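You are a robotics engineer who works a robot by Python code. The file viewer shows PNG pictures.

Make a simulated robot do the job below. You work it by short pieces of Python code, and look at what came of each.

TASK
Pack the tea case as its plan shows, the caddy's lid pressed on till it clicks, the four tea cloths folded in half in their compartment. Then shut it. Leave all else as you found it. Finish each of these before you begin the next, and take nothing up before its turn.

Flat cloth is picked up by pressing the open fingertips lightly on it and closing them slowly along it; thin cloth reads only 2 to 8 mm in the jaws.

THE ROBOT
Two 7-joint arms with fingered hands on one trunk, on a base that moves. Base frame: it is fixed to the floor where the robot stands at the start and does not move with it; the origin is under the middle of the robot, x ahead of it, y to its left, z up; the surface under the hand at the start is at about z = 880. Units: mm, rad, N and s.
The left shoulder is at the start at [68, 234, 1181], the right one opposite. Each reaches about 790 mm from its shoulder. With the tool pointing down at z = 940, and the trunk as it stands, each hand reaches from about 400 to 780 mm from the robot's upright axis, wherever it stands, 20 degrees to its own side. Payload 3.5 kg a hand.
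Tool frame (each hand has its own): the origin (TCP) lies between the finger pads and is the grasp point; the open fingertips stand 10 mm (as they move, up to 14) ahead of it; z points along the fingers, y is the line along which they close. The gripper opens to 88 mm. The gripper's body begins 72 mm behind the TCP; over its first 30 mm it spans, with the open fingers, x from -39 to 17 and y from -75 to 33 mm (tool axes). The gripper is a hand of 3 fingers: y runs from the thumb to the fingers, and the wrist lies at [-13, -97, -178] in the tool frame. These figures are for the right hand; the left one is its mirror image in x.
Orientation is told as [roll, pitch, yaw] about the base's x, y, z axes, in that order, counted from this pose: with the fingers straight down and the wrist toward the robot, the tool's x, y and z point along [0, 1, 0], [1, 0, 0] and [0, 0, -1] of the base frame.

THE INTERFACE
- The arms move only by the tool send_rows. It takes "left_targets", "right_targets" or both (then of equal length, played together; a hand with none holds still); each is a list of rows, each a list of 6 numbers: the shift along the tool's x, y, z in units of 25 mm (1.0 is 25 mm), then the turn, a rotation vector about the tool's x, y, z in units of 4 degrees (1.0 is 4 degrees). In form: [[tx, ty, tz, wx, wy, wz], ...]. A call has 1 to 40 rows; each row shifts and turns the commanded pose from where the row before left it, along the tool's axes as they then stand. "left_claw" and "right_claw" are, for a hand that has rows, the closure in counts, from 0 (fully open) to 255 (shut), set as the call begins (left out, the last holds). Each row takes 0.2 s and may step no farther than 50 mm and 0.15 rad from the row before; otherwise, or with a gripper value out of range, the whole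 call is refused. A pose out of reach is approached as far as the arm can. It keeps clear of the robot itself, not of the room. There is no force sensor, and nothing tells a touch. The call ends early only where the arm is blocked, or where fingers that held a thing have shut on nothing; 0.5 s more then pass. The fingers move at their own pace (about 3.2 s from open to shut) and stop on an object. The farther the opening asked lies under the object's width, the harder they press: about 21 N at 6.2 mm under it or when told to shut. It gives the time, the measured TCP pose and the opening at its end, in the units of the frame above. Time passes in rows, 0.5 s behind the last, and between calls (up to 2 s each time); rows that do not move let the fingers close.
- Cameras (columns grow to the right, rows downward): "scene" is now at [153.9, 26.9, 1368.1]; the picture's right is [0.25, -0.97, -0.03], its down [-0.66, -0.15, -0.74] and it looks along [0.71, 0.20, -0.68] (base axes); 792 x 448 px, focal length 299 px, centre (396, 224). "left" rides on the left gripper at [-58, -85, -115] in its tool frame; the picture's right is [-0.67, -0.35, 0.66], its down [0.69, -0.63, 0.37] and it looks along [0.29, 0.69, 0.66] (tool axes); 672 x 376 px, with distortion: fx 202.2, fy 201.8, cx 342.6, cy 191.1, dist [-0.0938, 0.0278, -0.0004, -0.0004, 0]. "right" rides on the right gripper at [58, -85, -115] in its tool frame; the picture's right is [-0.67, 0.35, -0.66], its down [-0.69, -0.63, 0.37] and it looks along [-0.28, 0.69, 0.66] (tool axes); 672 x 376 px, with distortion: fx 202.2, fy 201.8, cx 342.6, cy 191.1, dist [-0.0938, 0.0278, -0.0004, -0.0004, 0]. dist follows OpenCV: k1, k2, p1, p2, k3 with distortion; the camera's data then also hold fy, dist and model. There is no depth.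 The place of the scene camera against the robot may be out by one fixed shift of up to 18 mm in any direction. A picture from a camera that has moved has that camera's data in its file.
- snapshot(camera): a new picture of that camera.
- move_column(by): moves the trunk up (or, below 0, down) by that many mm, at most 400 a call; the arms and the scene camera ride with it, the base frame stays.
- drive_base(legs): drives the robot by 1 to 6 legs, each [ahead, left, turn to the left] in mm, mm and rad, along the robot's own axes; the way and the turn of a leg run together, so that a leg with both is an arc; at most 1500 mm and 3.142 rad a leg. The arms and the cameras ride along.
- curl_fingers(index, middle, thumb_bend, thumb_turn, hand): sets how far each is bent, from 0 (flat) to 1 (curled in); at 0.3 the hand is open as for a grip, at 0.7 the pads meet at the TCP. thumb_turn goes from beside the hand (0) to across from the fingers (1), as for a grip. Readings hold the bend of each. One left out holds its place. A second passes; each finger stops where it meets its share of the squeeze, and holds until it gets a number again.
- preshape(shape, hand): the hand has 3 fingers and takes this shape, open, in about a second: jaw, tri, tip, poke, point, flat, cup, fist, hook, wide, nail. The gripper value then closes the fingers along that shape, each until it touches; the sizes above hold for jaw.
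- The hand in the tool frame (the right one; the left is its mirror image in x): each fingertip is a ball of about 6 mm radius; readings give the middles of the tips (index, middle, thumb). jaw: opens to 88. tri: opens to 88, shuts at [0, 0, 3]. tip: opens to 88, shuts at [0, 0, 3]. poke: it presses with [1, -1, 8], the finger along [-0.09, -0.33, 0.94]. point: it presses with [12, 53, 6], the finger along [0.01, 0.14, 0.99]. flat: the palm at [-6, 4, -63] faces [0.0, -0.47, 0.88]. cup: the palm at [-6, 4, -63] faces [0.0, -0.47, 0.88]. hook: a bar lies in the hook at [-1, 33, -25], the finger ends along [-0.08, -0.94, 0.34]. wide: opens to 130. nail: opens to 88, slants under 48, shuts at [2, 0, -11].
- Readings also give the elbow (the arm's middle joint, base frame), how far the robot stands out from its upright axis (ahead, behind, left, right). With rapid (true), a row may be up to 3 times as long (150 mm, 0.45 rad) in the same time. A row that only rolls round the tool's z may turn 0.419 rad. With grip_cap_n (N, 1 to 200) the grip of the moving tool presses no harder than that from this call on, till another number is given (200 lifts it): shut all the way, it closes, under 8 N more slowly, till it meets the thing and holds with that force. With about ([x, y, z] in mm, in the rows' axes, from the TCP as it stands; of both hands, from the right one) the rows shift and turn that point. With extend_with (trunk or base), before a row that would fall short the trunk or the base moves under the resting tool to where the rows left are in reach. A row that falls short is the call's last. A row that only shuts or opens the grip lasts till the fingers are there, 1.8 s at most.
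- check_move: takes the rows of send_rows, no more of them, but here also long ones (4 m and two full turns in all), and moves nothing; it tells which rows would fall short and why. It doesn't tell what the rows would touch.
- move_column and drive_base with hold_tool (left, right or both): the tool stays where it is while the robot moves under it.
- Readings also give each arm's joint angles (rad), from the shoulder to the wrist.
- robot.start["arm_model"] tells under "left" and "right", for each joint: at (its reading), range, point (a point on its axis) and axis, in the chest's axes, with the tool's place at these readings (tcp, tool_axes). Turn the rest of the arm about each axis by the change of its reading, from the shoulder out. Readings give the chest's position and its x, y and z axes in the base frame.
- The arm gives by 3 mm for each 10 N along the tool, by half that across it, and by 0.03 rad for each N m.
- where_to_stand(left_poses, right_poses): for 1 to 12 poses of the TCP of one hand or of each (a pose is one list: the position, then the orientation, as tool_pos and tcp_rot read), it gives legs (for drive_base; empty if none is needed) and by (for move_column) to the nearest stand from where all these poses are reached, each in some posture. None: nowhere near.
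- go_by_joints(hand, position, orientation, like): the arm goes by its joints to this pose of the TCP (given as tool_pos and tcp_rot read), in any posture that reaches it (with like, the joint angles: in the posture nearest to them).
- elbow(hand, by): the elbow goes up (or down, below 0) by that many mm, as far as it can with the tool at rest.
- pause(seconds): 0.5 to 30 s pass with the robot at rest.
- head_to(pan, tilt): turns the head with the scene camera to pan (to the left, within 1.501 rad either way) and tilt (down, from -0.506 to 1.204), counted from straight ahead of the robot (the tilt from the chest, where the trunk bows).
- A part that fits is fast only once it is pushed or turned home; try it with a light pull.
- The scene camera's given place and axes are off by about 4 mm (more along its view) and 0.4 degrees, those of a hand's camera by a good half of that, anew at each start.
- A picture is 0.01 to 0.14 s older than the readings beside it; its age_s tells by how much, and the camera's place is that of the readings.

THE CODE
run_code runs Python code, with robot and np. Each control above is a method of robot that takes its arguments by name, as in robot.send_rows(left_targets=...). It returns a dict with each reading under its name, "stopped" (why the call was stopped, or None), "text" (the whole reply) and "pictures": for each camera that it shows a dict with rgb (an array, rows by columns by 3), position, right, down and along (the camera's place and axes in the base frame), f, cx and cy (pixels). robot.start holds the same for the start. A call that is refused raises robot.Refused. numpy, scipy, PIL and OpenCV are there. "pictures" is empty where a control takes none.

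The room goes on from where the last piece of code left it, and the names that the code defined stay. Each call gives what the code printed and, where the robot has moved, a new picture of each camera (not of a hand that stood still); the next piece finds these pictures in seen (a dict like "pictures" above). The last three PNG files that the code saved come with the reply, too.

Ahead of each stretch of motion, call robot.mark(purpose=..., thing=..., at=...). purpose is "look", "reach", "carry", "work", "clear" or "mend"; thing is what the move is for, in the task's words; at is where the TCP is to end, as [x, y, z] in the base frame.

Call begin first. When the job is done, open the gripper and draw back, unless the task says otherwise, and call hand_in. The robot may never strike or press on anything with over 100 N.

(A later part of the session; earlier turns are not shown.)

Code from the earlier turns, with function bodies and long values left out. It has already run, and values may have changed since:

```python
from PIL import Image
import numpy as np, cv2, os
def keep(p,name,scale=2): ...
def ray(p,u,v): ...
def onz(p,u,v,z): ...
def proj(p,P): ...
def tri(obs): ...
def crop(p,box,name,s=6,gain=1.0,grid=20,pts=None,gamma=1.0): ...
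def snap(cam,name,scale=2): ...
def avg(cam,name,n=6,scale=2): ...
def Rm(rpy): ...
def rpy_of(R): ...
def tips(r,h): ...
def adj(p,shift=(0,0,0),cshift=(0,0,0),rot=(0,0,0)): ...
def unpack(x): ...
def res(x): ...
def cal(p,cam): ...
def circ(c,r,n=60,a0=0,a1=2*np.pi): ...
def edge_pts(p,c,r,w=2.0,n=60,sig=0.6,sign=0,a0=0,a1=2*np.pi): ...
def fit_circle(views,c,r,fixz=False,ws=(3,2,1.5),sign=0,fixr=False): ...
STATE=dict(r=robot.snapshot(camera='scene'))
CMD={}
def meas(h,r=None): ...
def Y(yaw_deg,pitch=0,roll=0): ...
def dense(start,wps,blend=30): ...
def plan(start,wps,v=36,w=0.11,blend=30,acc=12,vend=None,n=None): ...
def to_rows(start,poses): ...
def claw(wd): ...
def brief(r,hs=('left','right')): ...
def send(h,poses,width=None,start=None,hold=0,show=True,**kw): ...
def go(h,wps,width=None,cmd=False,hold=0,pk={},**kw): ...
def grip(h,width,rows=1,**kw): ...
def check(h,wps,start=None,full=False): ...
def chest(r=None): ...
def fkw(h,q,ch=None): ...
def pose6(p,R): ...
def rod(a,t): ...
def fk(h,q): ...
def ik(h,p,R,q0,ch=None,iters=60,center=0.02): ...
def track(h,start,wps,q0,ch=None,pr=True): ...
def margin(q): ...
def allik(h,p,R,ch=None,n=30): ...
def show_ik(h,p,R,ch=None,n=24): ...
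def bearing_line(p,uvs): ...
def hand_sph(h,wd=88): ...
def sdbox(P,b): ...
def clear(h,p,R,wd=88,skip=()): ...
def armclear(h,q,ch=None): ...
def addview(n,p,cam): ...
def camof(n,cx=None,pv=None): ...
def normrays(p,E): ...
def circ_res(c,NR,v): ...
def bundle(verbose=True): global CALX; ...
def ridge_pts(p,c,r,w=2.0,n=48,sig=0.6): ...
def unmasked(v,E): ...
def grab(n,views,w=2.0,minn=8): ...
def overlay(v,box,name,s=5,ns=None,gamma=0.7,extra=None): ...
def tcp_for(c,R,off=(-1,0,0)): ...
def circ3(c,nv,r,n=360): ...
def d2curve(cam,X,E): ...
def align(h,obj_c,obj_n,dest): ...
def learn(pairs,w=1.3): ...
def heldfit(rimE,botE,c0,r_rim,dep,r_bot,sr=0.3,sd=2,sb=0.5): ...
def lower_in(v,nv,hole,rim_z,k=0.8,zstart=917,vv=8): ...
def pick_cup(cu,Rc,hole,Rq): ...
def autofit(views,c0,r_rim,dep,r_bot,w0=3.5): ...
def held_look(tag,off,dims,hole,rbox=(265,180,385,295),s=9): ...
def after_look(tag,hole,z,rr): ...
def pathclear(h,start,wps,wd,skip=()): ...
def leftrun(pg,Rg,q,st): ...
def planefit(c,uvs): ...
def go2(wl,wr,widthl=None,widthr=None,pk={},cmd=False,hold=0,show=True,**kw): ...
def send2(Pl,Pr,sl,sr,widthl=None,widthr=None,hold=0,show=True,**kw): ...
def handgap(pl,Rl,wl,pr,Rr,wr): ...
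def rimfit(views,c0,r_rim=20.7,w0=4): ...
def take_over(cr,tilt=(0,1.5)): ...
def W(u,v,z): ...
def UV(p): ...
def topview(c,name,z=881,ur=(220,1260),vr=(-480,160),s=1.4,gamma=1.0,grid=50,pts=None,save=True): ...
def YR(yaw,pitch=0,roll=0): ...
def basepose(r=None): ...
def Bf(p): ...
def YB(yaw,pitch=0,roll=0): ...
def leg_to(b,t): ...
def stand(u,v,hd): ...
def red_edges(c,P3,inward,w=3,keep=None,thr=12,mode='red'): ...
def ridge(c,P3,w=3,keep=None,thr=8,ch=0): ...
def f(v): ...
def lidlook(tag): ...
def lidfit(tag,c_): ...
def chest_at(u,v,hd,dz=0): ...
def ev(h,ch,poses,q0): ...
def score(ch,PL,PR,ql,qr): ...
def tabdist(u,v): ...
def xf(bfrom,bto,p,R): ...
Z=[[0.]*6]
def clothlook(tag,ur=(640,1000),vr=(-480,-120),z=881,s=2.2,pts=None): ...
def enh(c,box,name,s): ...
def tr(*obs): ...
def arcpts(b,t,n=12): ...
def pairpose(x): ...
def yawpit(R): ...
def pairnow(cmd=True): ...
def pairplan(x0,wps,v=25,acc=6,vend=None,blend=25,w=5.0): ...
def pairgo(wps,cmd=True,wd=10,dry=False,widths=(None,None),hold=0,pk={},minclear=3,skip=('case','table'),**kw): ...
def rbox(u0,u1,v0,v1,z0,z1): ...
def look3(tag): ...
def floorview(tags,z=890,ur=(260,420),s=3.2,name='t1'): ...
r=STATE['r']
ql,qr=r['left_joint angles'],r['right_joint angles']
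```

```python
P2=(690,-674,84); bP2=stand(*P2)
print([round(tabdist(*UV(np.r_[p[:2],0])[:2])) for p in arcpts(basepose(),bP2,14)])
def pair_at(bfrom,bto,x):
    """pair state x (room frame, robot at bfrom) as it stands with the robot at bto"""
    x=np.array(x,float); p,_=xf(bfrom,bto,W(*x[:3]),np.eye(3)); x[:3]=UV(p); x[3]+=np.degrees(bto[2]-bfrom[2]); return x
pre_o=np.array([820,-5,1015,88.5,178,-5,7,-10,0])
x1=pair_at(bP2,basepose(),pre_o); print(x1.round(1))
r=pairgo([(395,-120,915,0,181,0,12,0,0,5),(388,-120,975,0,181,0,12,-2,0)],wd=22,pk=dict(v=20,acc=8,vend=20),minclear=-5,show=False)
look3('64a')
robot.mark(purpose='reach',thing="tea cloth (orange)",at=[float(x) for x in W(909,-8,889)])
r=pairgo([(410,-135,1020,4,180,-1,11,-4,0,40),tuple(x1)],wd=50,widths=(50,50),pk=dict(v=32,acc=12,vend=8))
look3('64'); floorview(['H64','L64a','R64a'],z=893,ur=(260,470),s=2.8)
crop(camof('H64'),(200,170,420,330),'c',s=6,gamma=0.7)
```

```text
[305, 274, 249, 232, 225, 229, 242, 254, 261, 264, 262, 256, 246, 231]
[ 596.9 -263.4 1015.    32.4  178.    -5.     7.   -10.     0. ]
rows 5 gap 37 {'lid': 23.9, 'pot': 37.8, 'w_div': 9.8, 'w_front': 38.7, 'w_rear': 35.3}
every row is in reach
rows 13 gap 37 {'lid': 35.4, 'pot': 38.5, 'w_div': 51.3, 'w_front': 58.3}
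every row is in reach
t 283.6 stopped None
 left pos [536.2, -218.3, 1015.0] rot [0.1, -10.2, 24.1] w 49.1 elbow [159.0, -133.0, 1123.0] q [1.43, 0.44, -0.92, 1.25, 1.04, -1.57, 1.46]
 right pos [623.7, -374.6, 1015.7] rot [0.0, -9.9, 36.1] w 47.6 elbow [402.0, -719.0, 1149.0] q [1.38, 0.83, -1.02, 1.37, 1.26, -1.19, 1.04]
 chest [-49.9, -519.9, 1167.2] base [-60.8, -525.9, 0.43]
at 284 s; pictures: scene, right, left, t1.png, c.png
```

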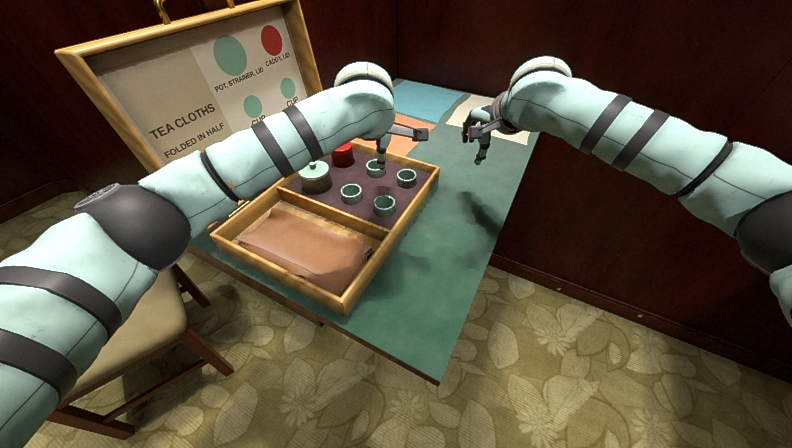

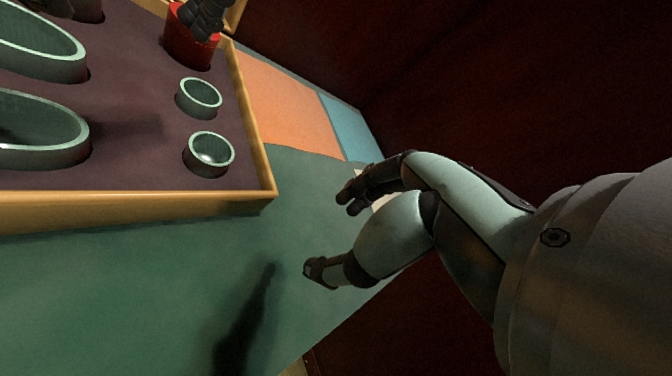

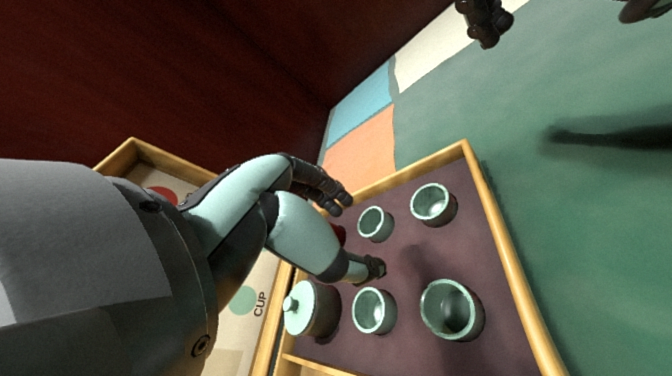

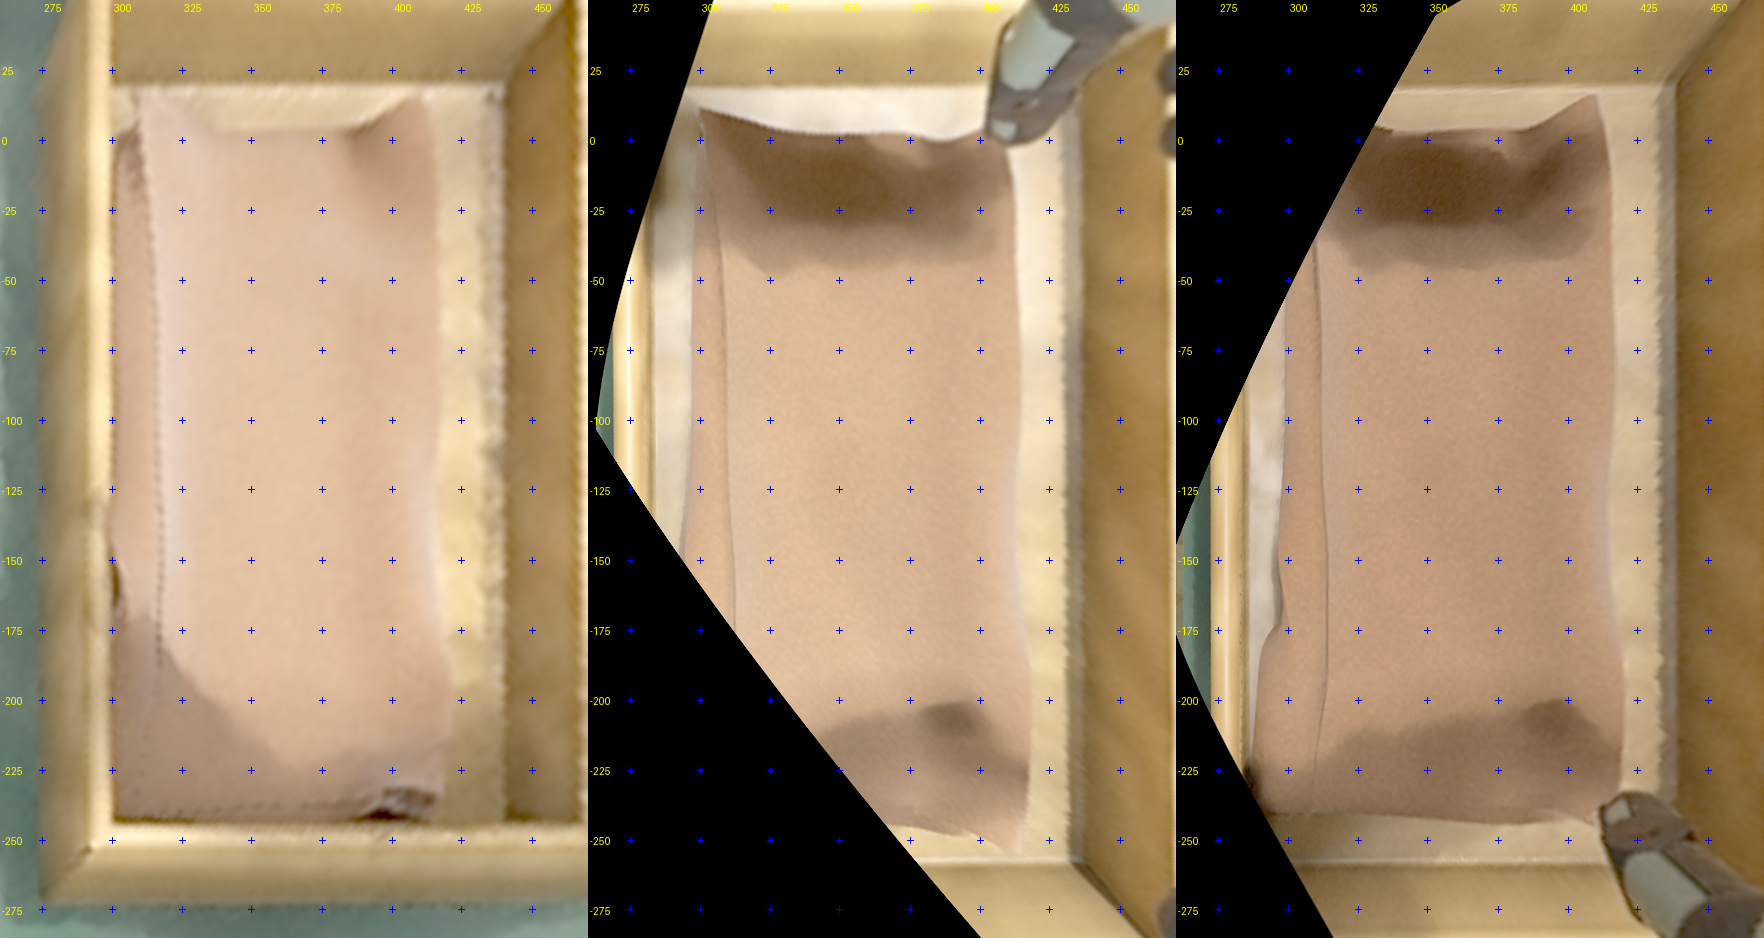

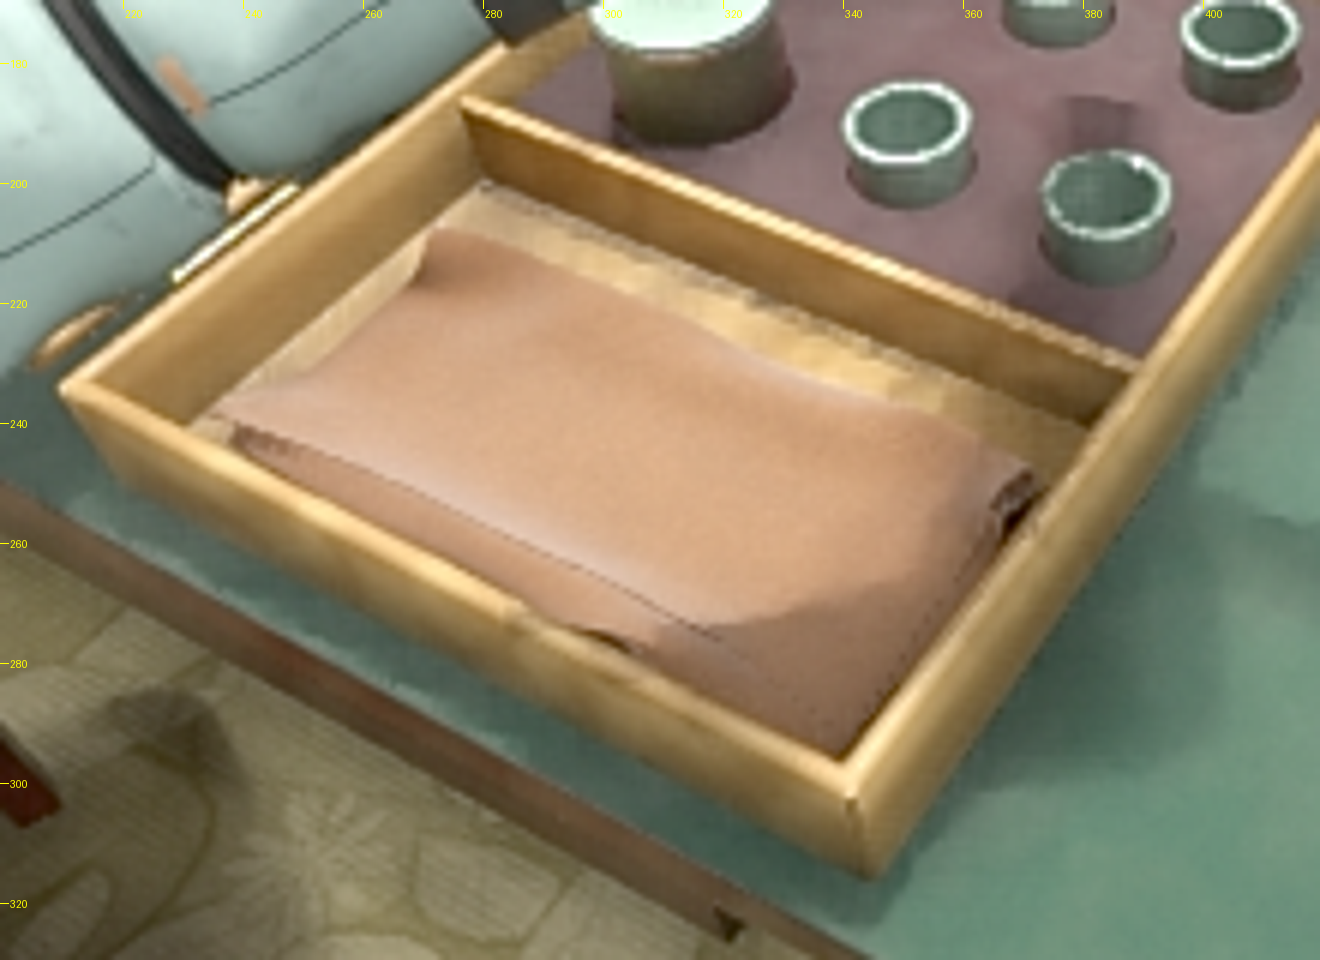

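```python
eb=np.array(r['right_elbow'],float); print('elbow at P',UV(xf(basepose(),bP2,eb,np.eye(3))[0]))
r=robot.drive_base(legs=[leg_to(basepose(),bP2)]); STATE['r']=r; print(r['stopped'],basepose(),bP2); brief(r)
print(pairnow(False).round(1))
OK_=np.array([(693,-147),(941,-151),(947,101),(698,106)])
clothlook('65',ur=(640,1000),vr=(-200,160),s=1.8,pts=OK_)
```

```text
elbow at P [1091.988 -374.205 1149.   ]
None [ 655.8   -710.3      1.404] [ 650.679 -712.034    1.409]
t 287.6 stopped None
 left pos [740.8, -44.4, 1014.4] rot [0.2, -10.2, 79.7] w 49.1 elbow [455.0, -308.0, 1123.0] q [1.43, 0.44, -0.92, 1.25, 1.04, -1.57, 1.47]
 right pos [918.9, -60.4, 1014.7] rot [0.1, -9.9, 91.6] w 47.6 elbow [1076.0, -439.0, 1149.0] q [1.38, 0.83, -1.02, 1.37, 1.26, -1.2, 1.04]
 chest [659.0, -697.9, 1167.2] base [655.8, -710.3, 1.404]
[ 831.5   -5.3 1014.6   88.1  178.8   -5.2    6.7  -10.1   -0.3]
at 288 s; pictures: scene, right, left, t1.png
```

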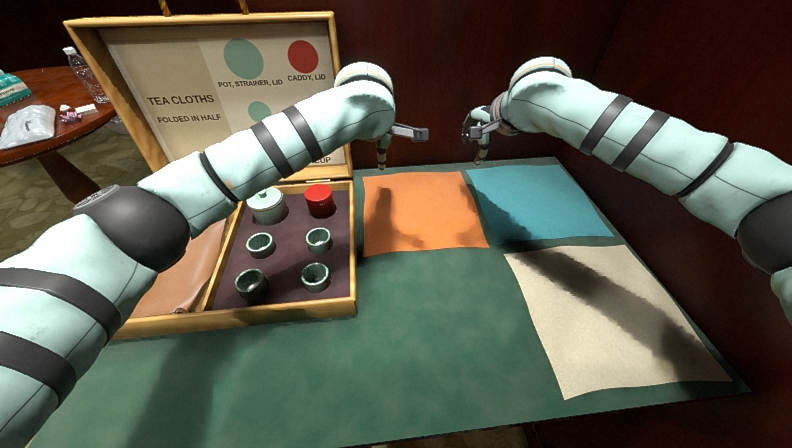

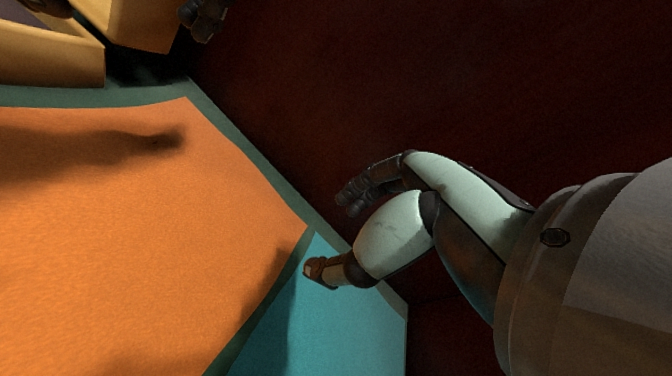

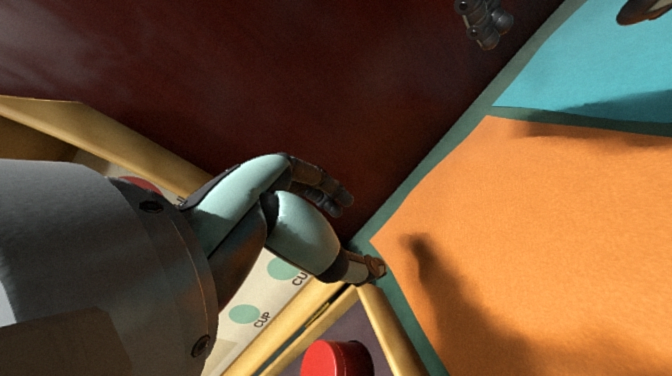

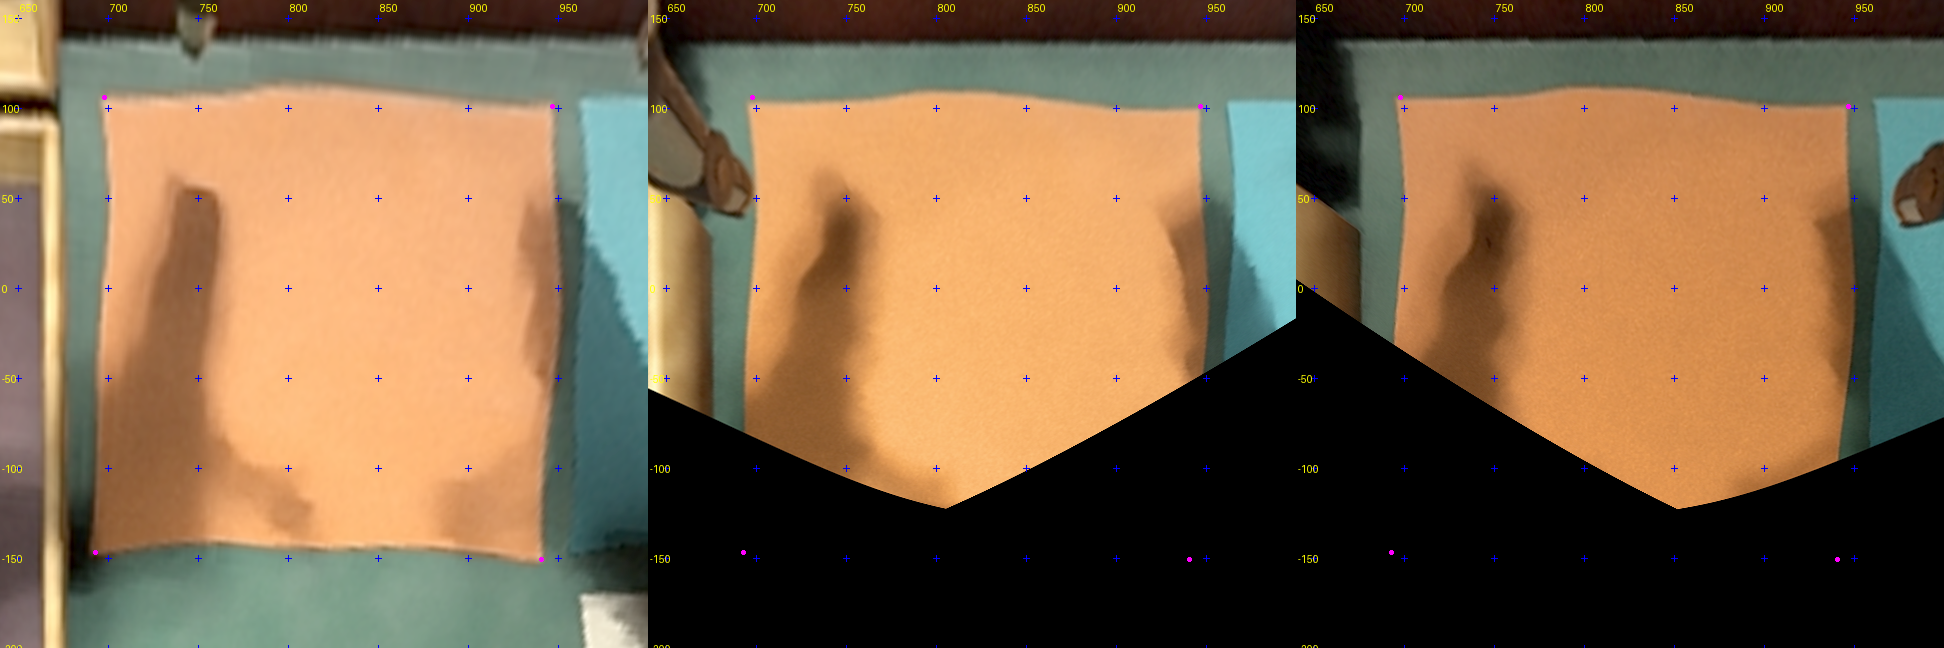

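```python
g_o=(824,-7,889.1,88.1,178,-5,6,0,0)
robot.mark(purpose='reach',thing="tea cloth (orange)",at=[float(x) for x in pairpose(g_o)[1][0]])
r=pairgo([(824,-7,912,88.1,178,-5,6,0,0,10),g_o],cmd=False,wd=50,pk=dict(v=26,acc=10,vend=2.5),show=False)
for h in('left','right'): print(h,(meas(h)[0]-CMD[h][0]).round(1),r[h+'_fingertips'],r[h+'_width'])
look3('66a')
```

```text
rows 11 gap 31 {'lid': 30.7, 'w_rear': 37.8}
every row is in reach
left [-0.7 -1.1  1.1] [[-4.2, 30.5, 2.2], [9.1, 31.2, 3.0], [0.1, -32.2, 2.9]] 49.4
right [-1.  -0.5  1.9] [[5.2, 30.0, 2.9], [-9.4, 30.6, 3.2], [-0.3, -31.3, 2.1]] 47.6
at 290 s; pictures: scene, right, left
```

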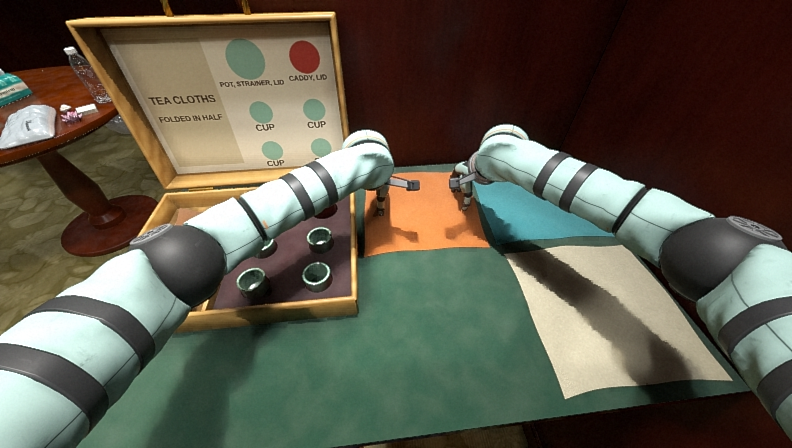

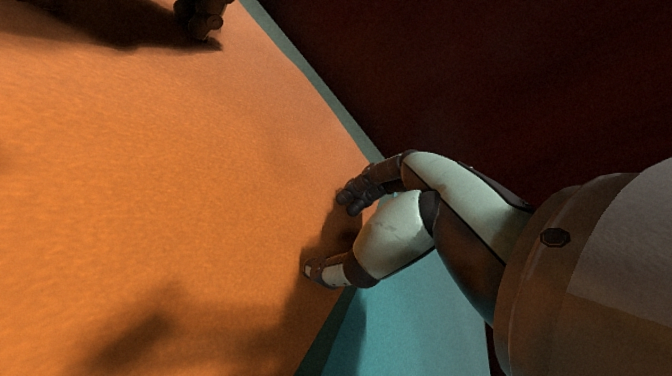

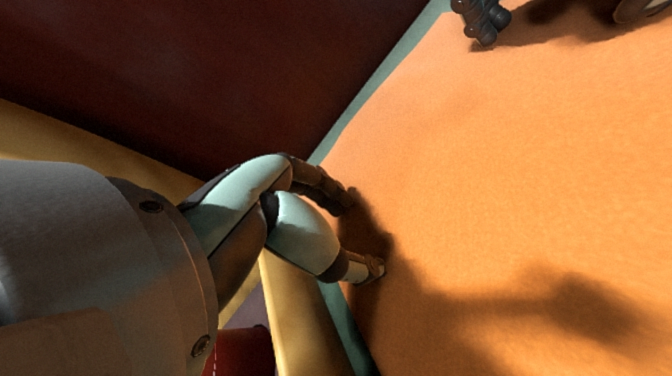

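```python
robot.mark(purpose='work',thing="tea cloth (orange)",at=[float(x) for x in CMD['right'][0]])
r=robot.send_rows(left_targets=Z,right_targets=Z,left_claw=claw(16),right_claw=claw(16),grip_cap_n=12); STATE['r']=r
for h in('left','right'): print(h,(meas(h)[0]-CMD[h][0]).round(1),r[h+'_fingertips'],r[h+'_width'],r['stopped'])
clothlook('66',ur=(640,1000),vr=(-200,160),s=1.8,pts=OK_)
def pinchcrops(tag):
    ims=[]
    crop(camof('L'+tag),(440,0,590,90),'t',s=6,gamma=0.7,grid=10); ims.append(np.array(Image.open('t.png')))
    crop(camof('R'+tag),(90,0,240,90),'t',s=6,gamma=0.7,grid=10); ims.append(np.array(Image.open('t.png')))
    Image.fromarray(np.hstack(ims)).save('t.png')
pinchcrops('66')
```

```text
left [-1.1 -0.3  0.4] [[-5.5, 8.0, 2.1], [9.0, 8.7, 2.2], [-1.2, -6.0, -0.2]] 11.8 None
right [-0.5 -0.3  1.1] [[5.4, 7.5, 2.2], [-8.7, 9.4, 2.0], [1.3, -4.3, -1.2]] 12.9 None
at 292 s; pictures: scene, right, left, t1.png, t.png
```

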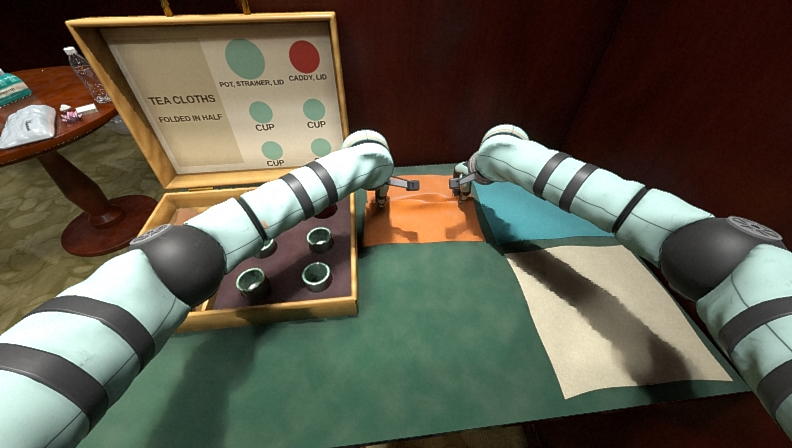

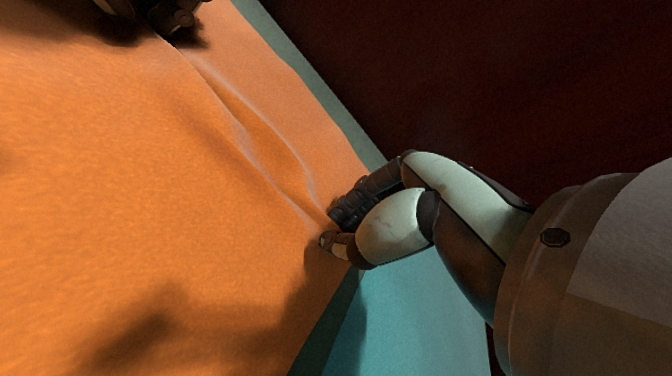

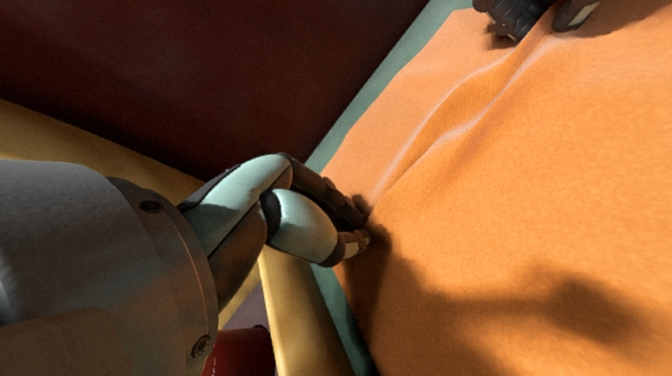

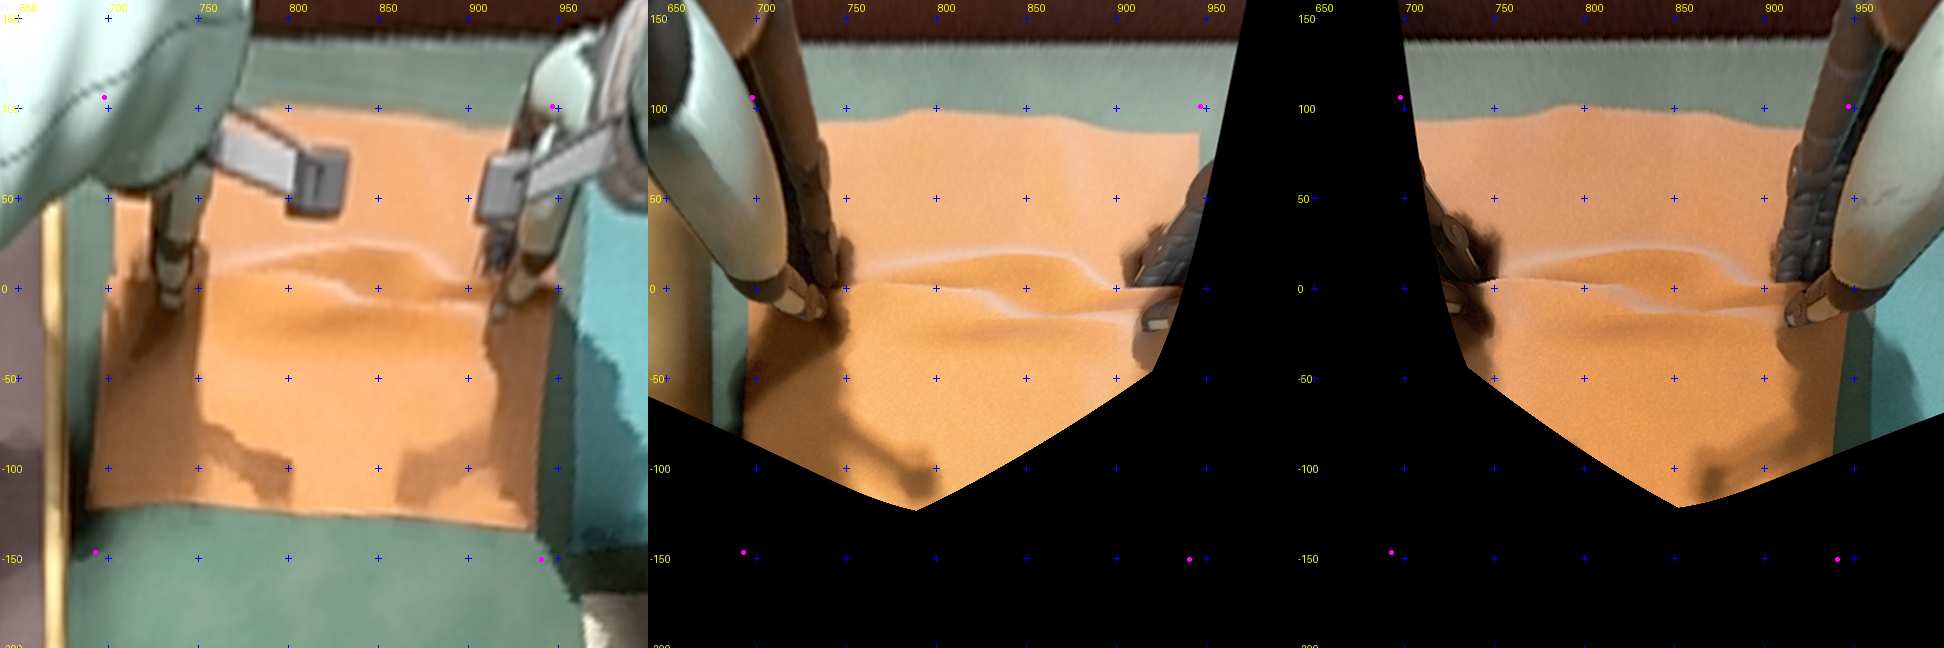

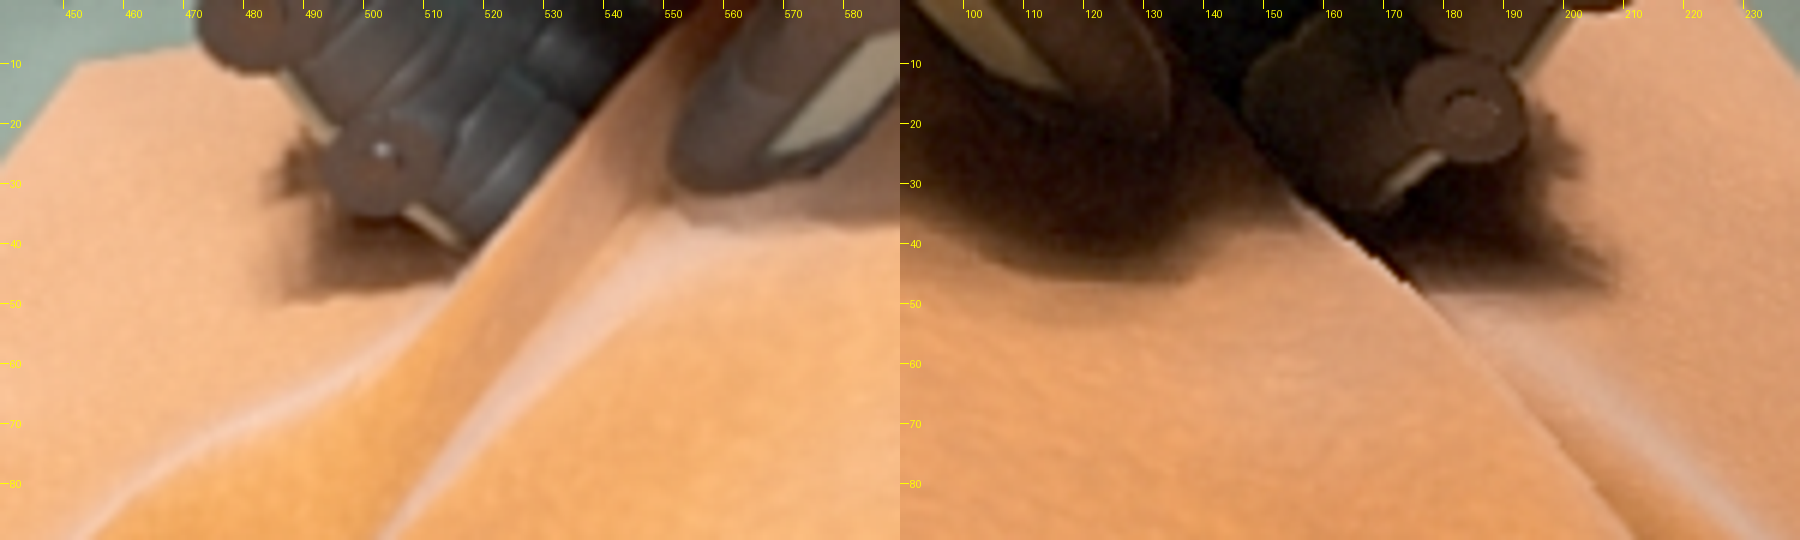

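```python
r=robot.send_rows(left_targets=Z,right_targets=Z,left_claw=255,right_claw=255,grip_cap_n=10); STATE['r']=r
for h in('left','right'): print(h,(meas(h)[0]-CMD[h][0]).round(1),r[h+'_fingertips'],r[h+'_width'],r['stopped'])
assert not r['stopped'] and min(r['left_width'],r['right_width'])>2
robot.mark(purpose='carry',thing="tea cloth (orange)",at=[float(x) for x in W(913,-20,1090)])
r=pairgo([(824,-7,935,88.1,178,-5,6,0,0)],pk=dict(v=12,acc=3,vend=8),show=False)
for h in('left','right'): print(h,r[h+'_fingertips'],r[h+'_width'],r['stopped'])
clothlook('67',ur=(640,1000),vr=(-200,160),s=1.8,pts=OK_)
```

```text
left [-1.1 -0.4  1.5] [[-4.7, 5.6, 1.8], [9.2, 7.3, 2.9], [-1.5, -5.1, 0.8]] 6.2 None
right [-0.6 -0.5  1.3] [[5.3, 5.8, 2.4], [-8.5, 7.2, 1.8], [0.5, -5.1, 1.5]] 6.9 None
rows 6 gap 31 {'lid': 30.8, 'w_rear': 39.6}
every row is in reach
t: 294.7
left [[-4.5, 3.5, 3.7], [9.7, 2.1, 3.0], [1.0, -3.0, 2.0]] 0.0 stopped in row 6 (left hand): the held thing left the tool; the commanded pose is now the measured one
right [[5.3, 5.8, 2.4], [-8.6, 5.8, 0.7], [0.5, -5.1, 1.5]] 6.7 stopped in row 6 (left hand): the held thing left the tool; the commanded pose is now the measured one
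at 295 s; pictures: scene, right, left, t1.png
```

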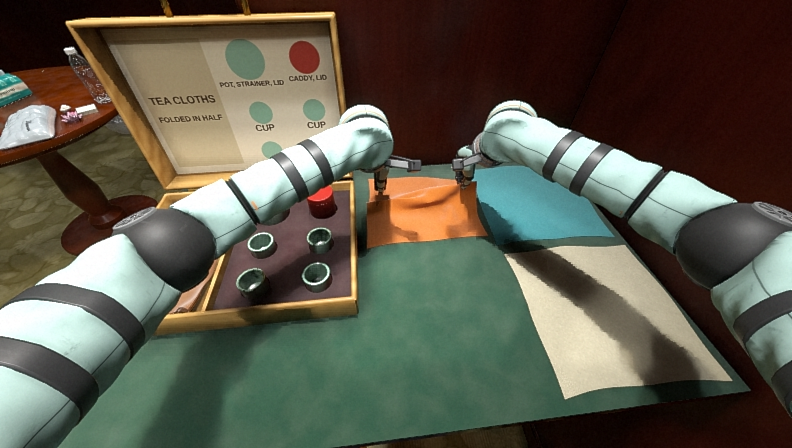

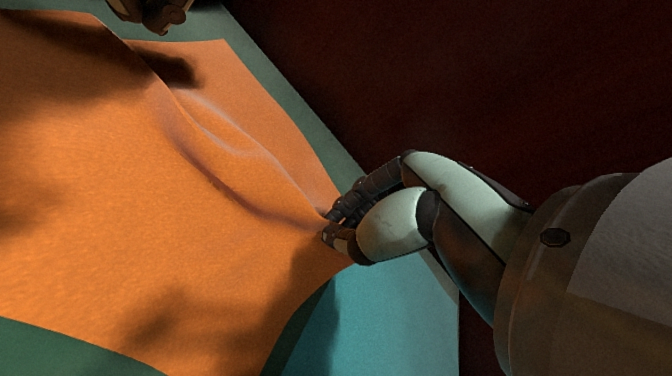

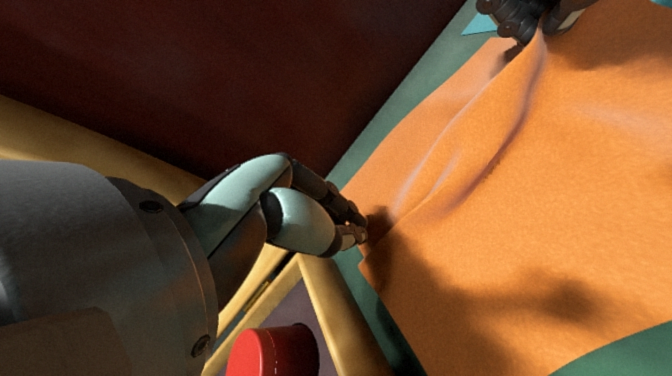

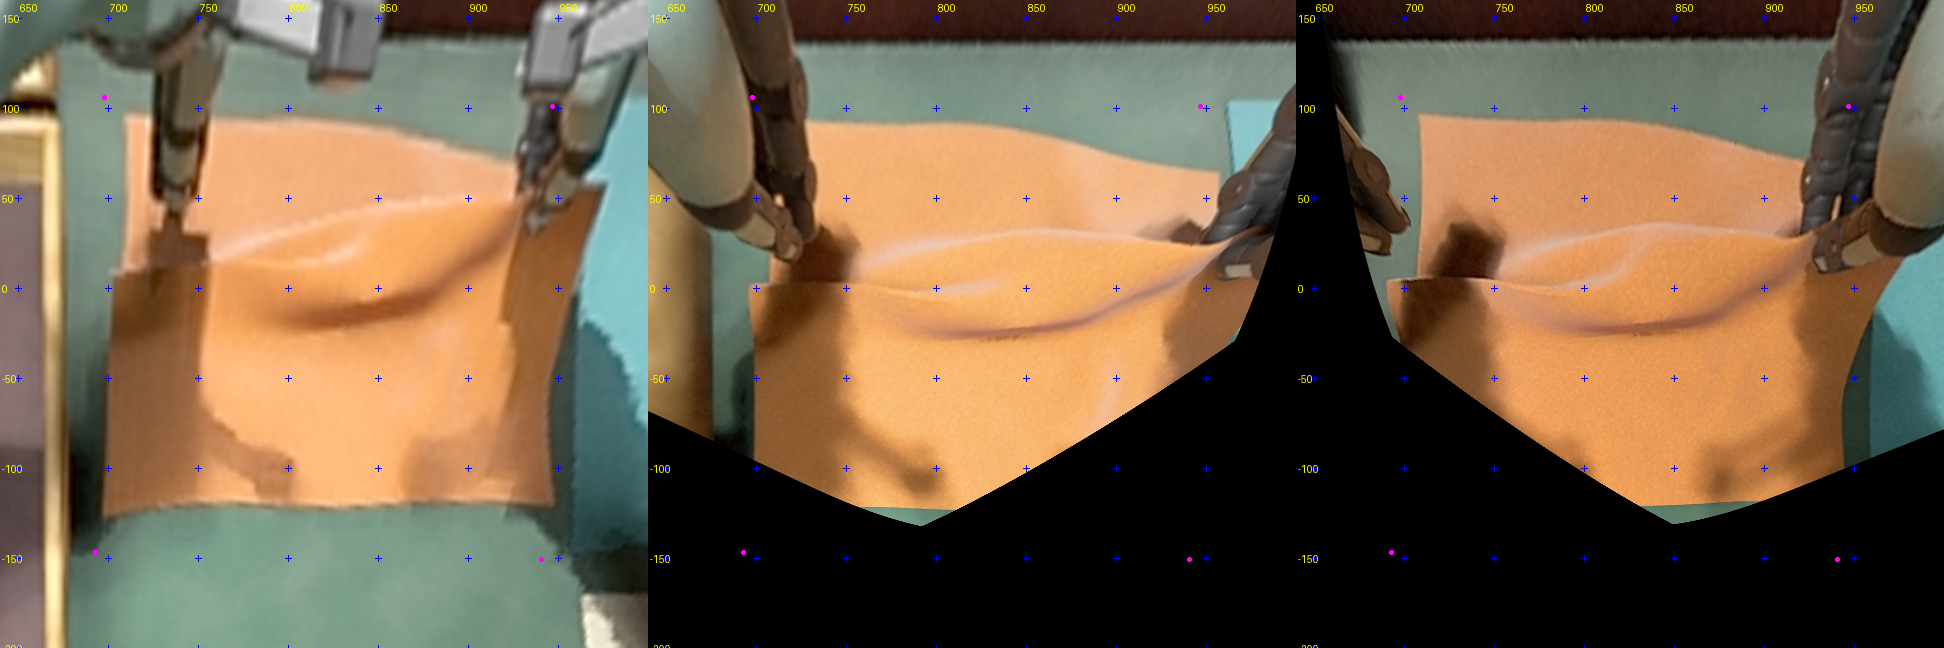

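```python
CMD['left']=meas('left'); CMD['right']=meas('right')
RLo=YR(85,0,0); gl=W(737,-6,889.8)
robot.mark(purpose='mend',thing="tea cloth (orange)",at=[float(x) for x in gl])
r=go('left',[(gl+[0,0,26],RLo)],width=36,hold=3,pk=dict(v=5,acc=3),grip_cap_n=12,show=False); print(r['left_width'])
r=go('left',[(gl,RLo)],cmd=True,pk=dict(v=8,acc=4,vend=1.5),show=False); print(meas('left')[0]-gl,r['left_fingertips'],r['left_width'])
look3('68a'); pinchcrops('68a'); Image.open('t.png').save('c.png')
r=grip('left',0,grip_cap_n=10)
clothlook('68',ur=(640,1000),vr=(-200,160),s=1.8,pts=OK_); pinchcrops('68')
```

```text
35.0
[0.225 0.373 0.3  ] [[-5.1, 25.0, 2.6], [9.0, 23.4, 3.2], [-0.4, -24.4, 2.5]] 35.1
grip 0.0 None [[-6.5, 4.1, 3.8], [9.0, 3.4, 4.4], [-0.1, -8.5, 2.9]] [735.5, -47.2, 892.0]
at 301 s; pictures: scene, left, c.png, t1.png, t.png
```

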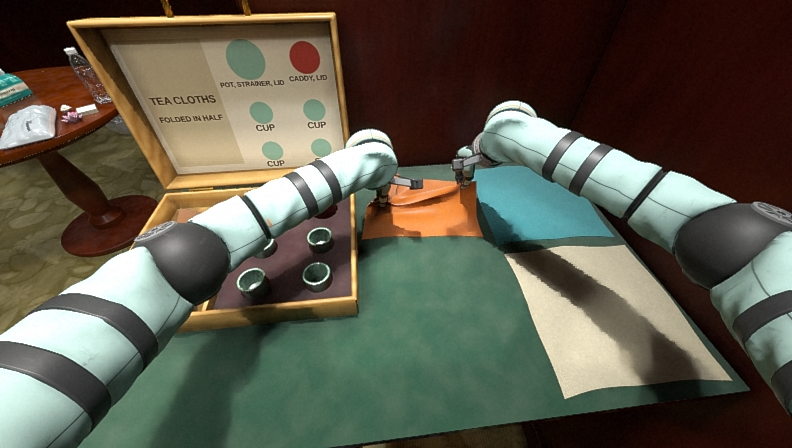

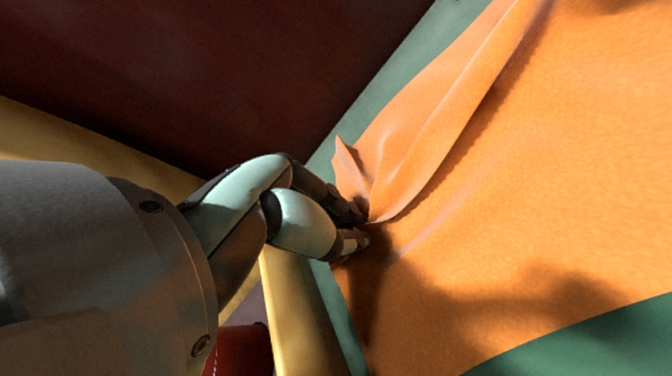

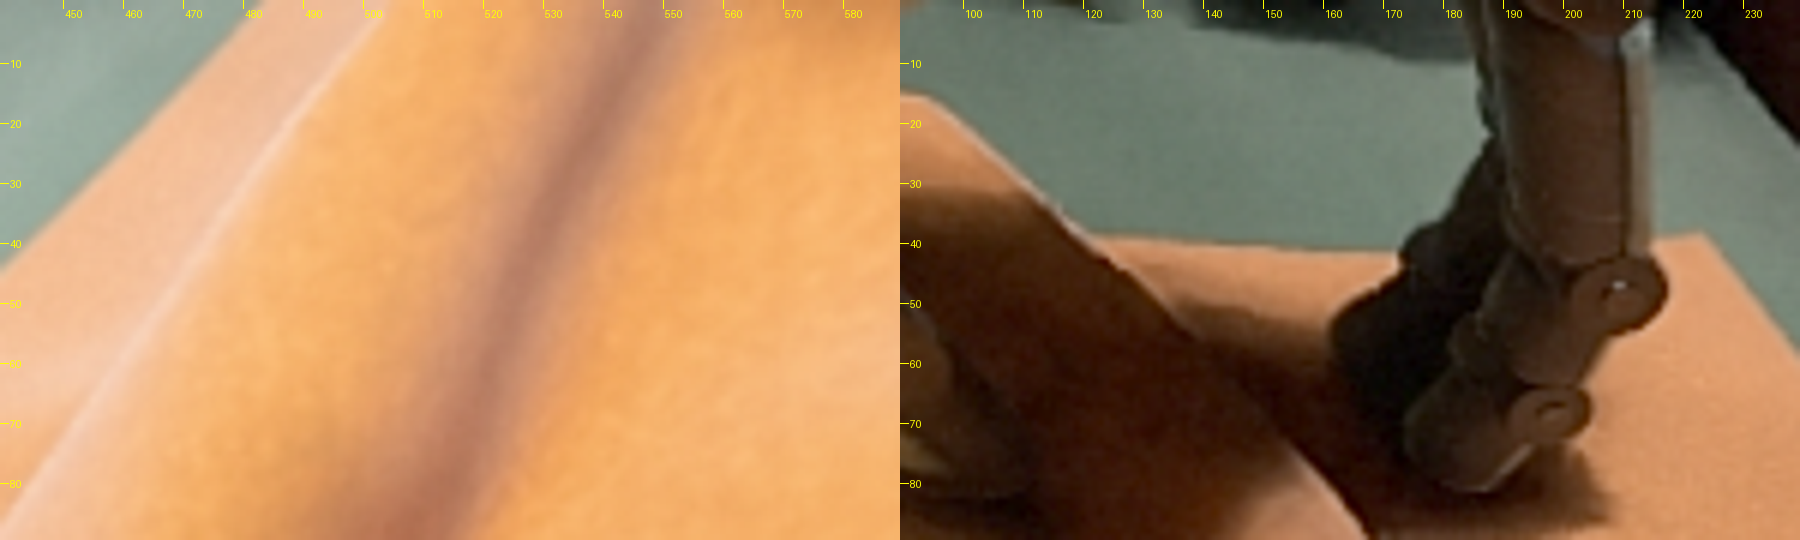

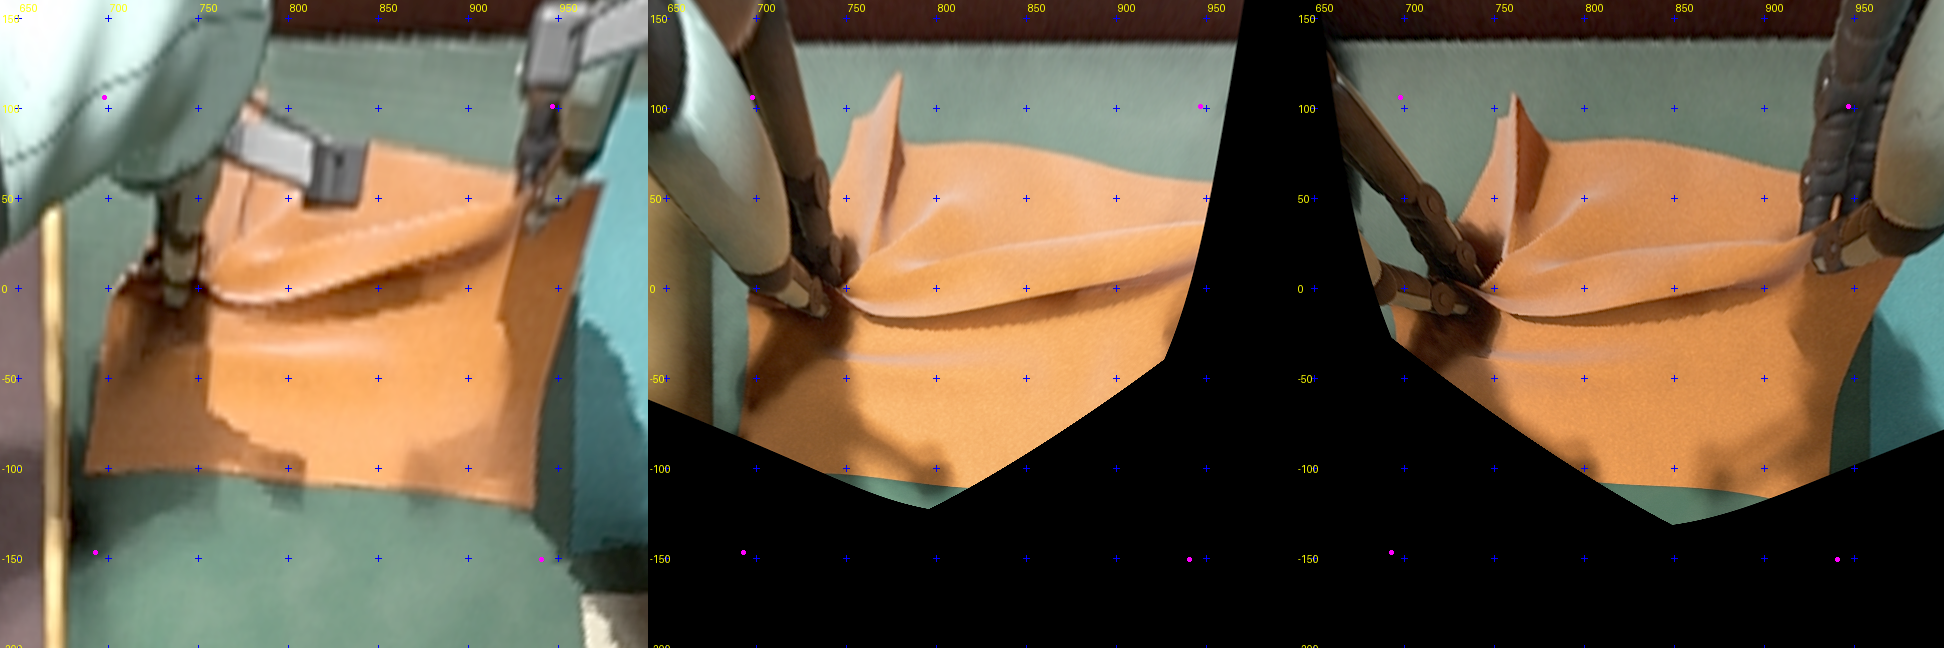

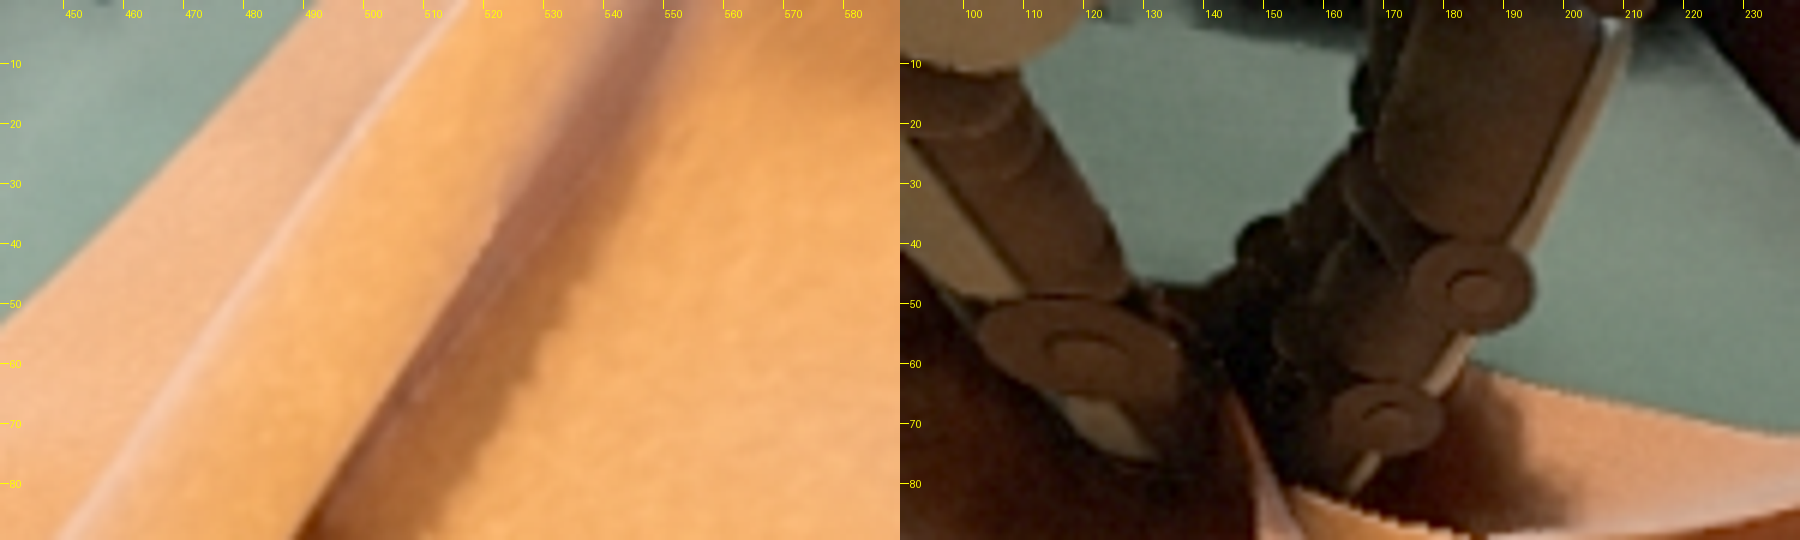

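```python
r=go('left',[(W(736,-5,935),RLo)],cmd=True,pk=dict(v=10,acc=3),show=True); print(r['left_fingertips'],r['left_width'])
clothlook('69',ur=(640,1000),vr=(-200,160),s=1.8,pts=OK_); pinchcrops('69')
crop(camof('H69'),(350,150,510,260),'c',s=7,gamma=0.8)
```

```text
t 302.6 stopped None
 left pos [734.2, -46.5, 934.7] rot [0.2, -0.1, 81.5] w 0.0 elbow [476.0, -316.0, 1097.0] q [1.37, 0.35, -0.93, 1.04, 1.08, -1.5, 1.37]
 chest [656.8, -699.0, 1167.6] base [655.4, -710.5, 1.404]
[[-6.5, 4.1, 3.8], [7.9, 3.8, 4.3], [-0.1, -8.5, 2.9]] 0.0
at 303 s; pictures: scene, left, t1.png, t.png, c.png
```

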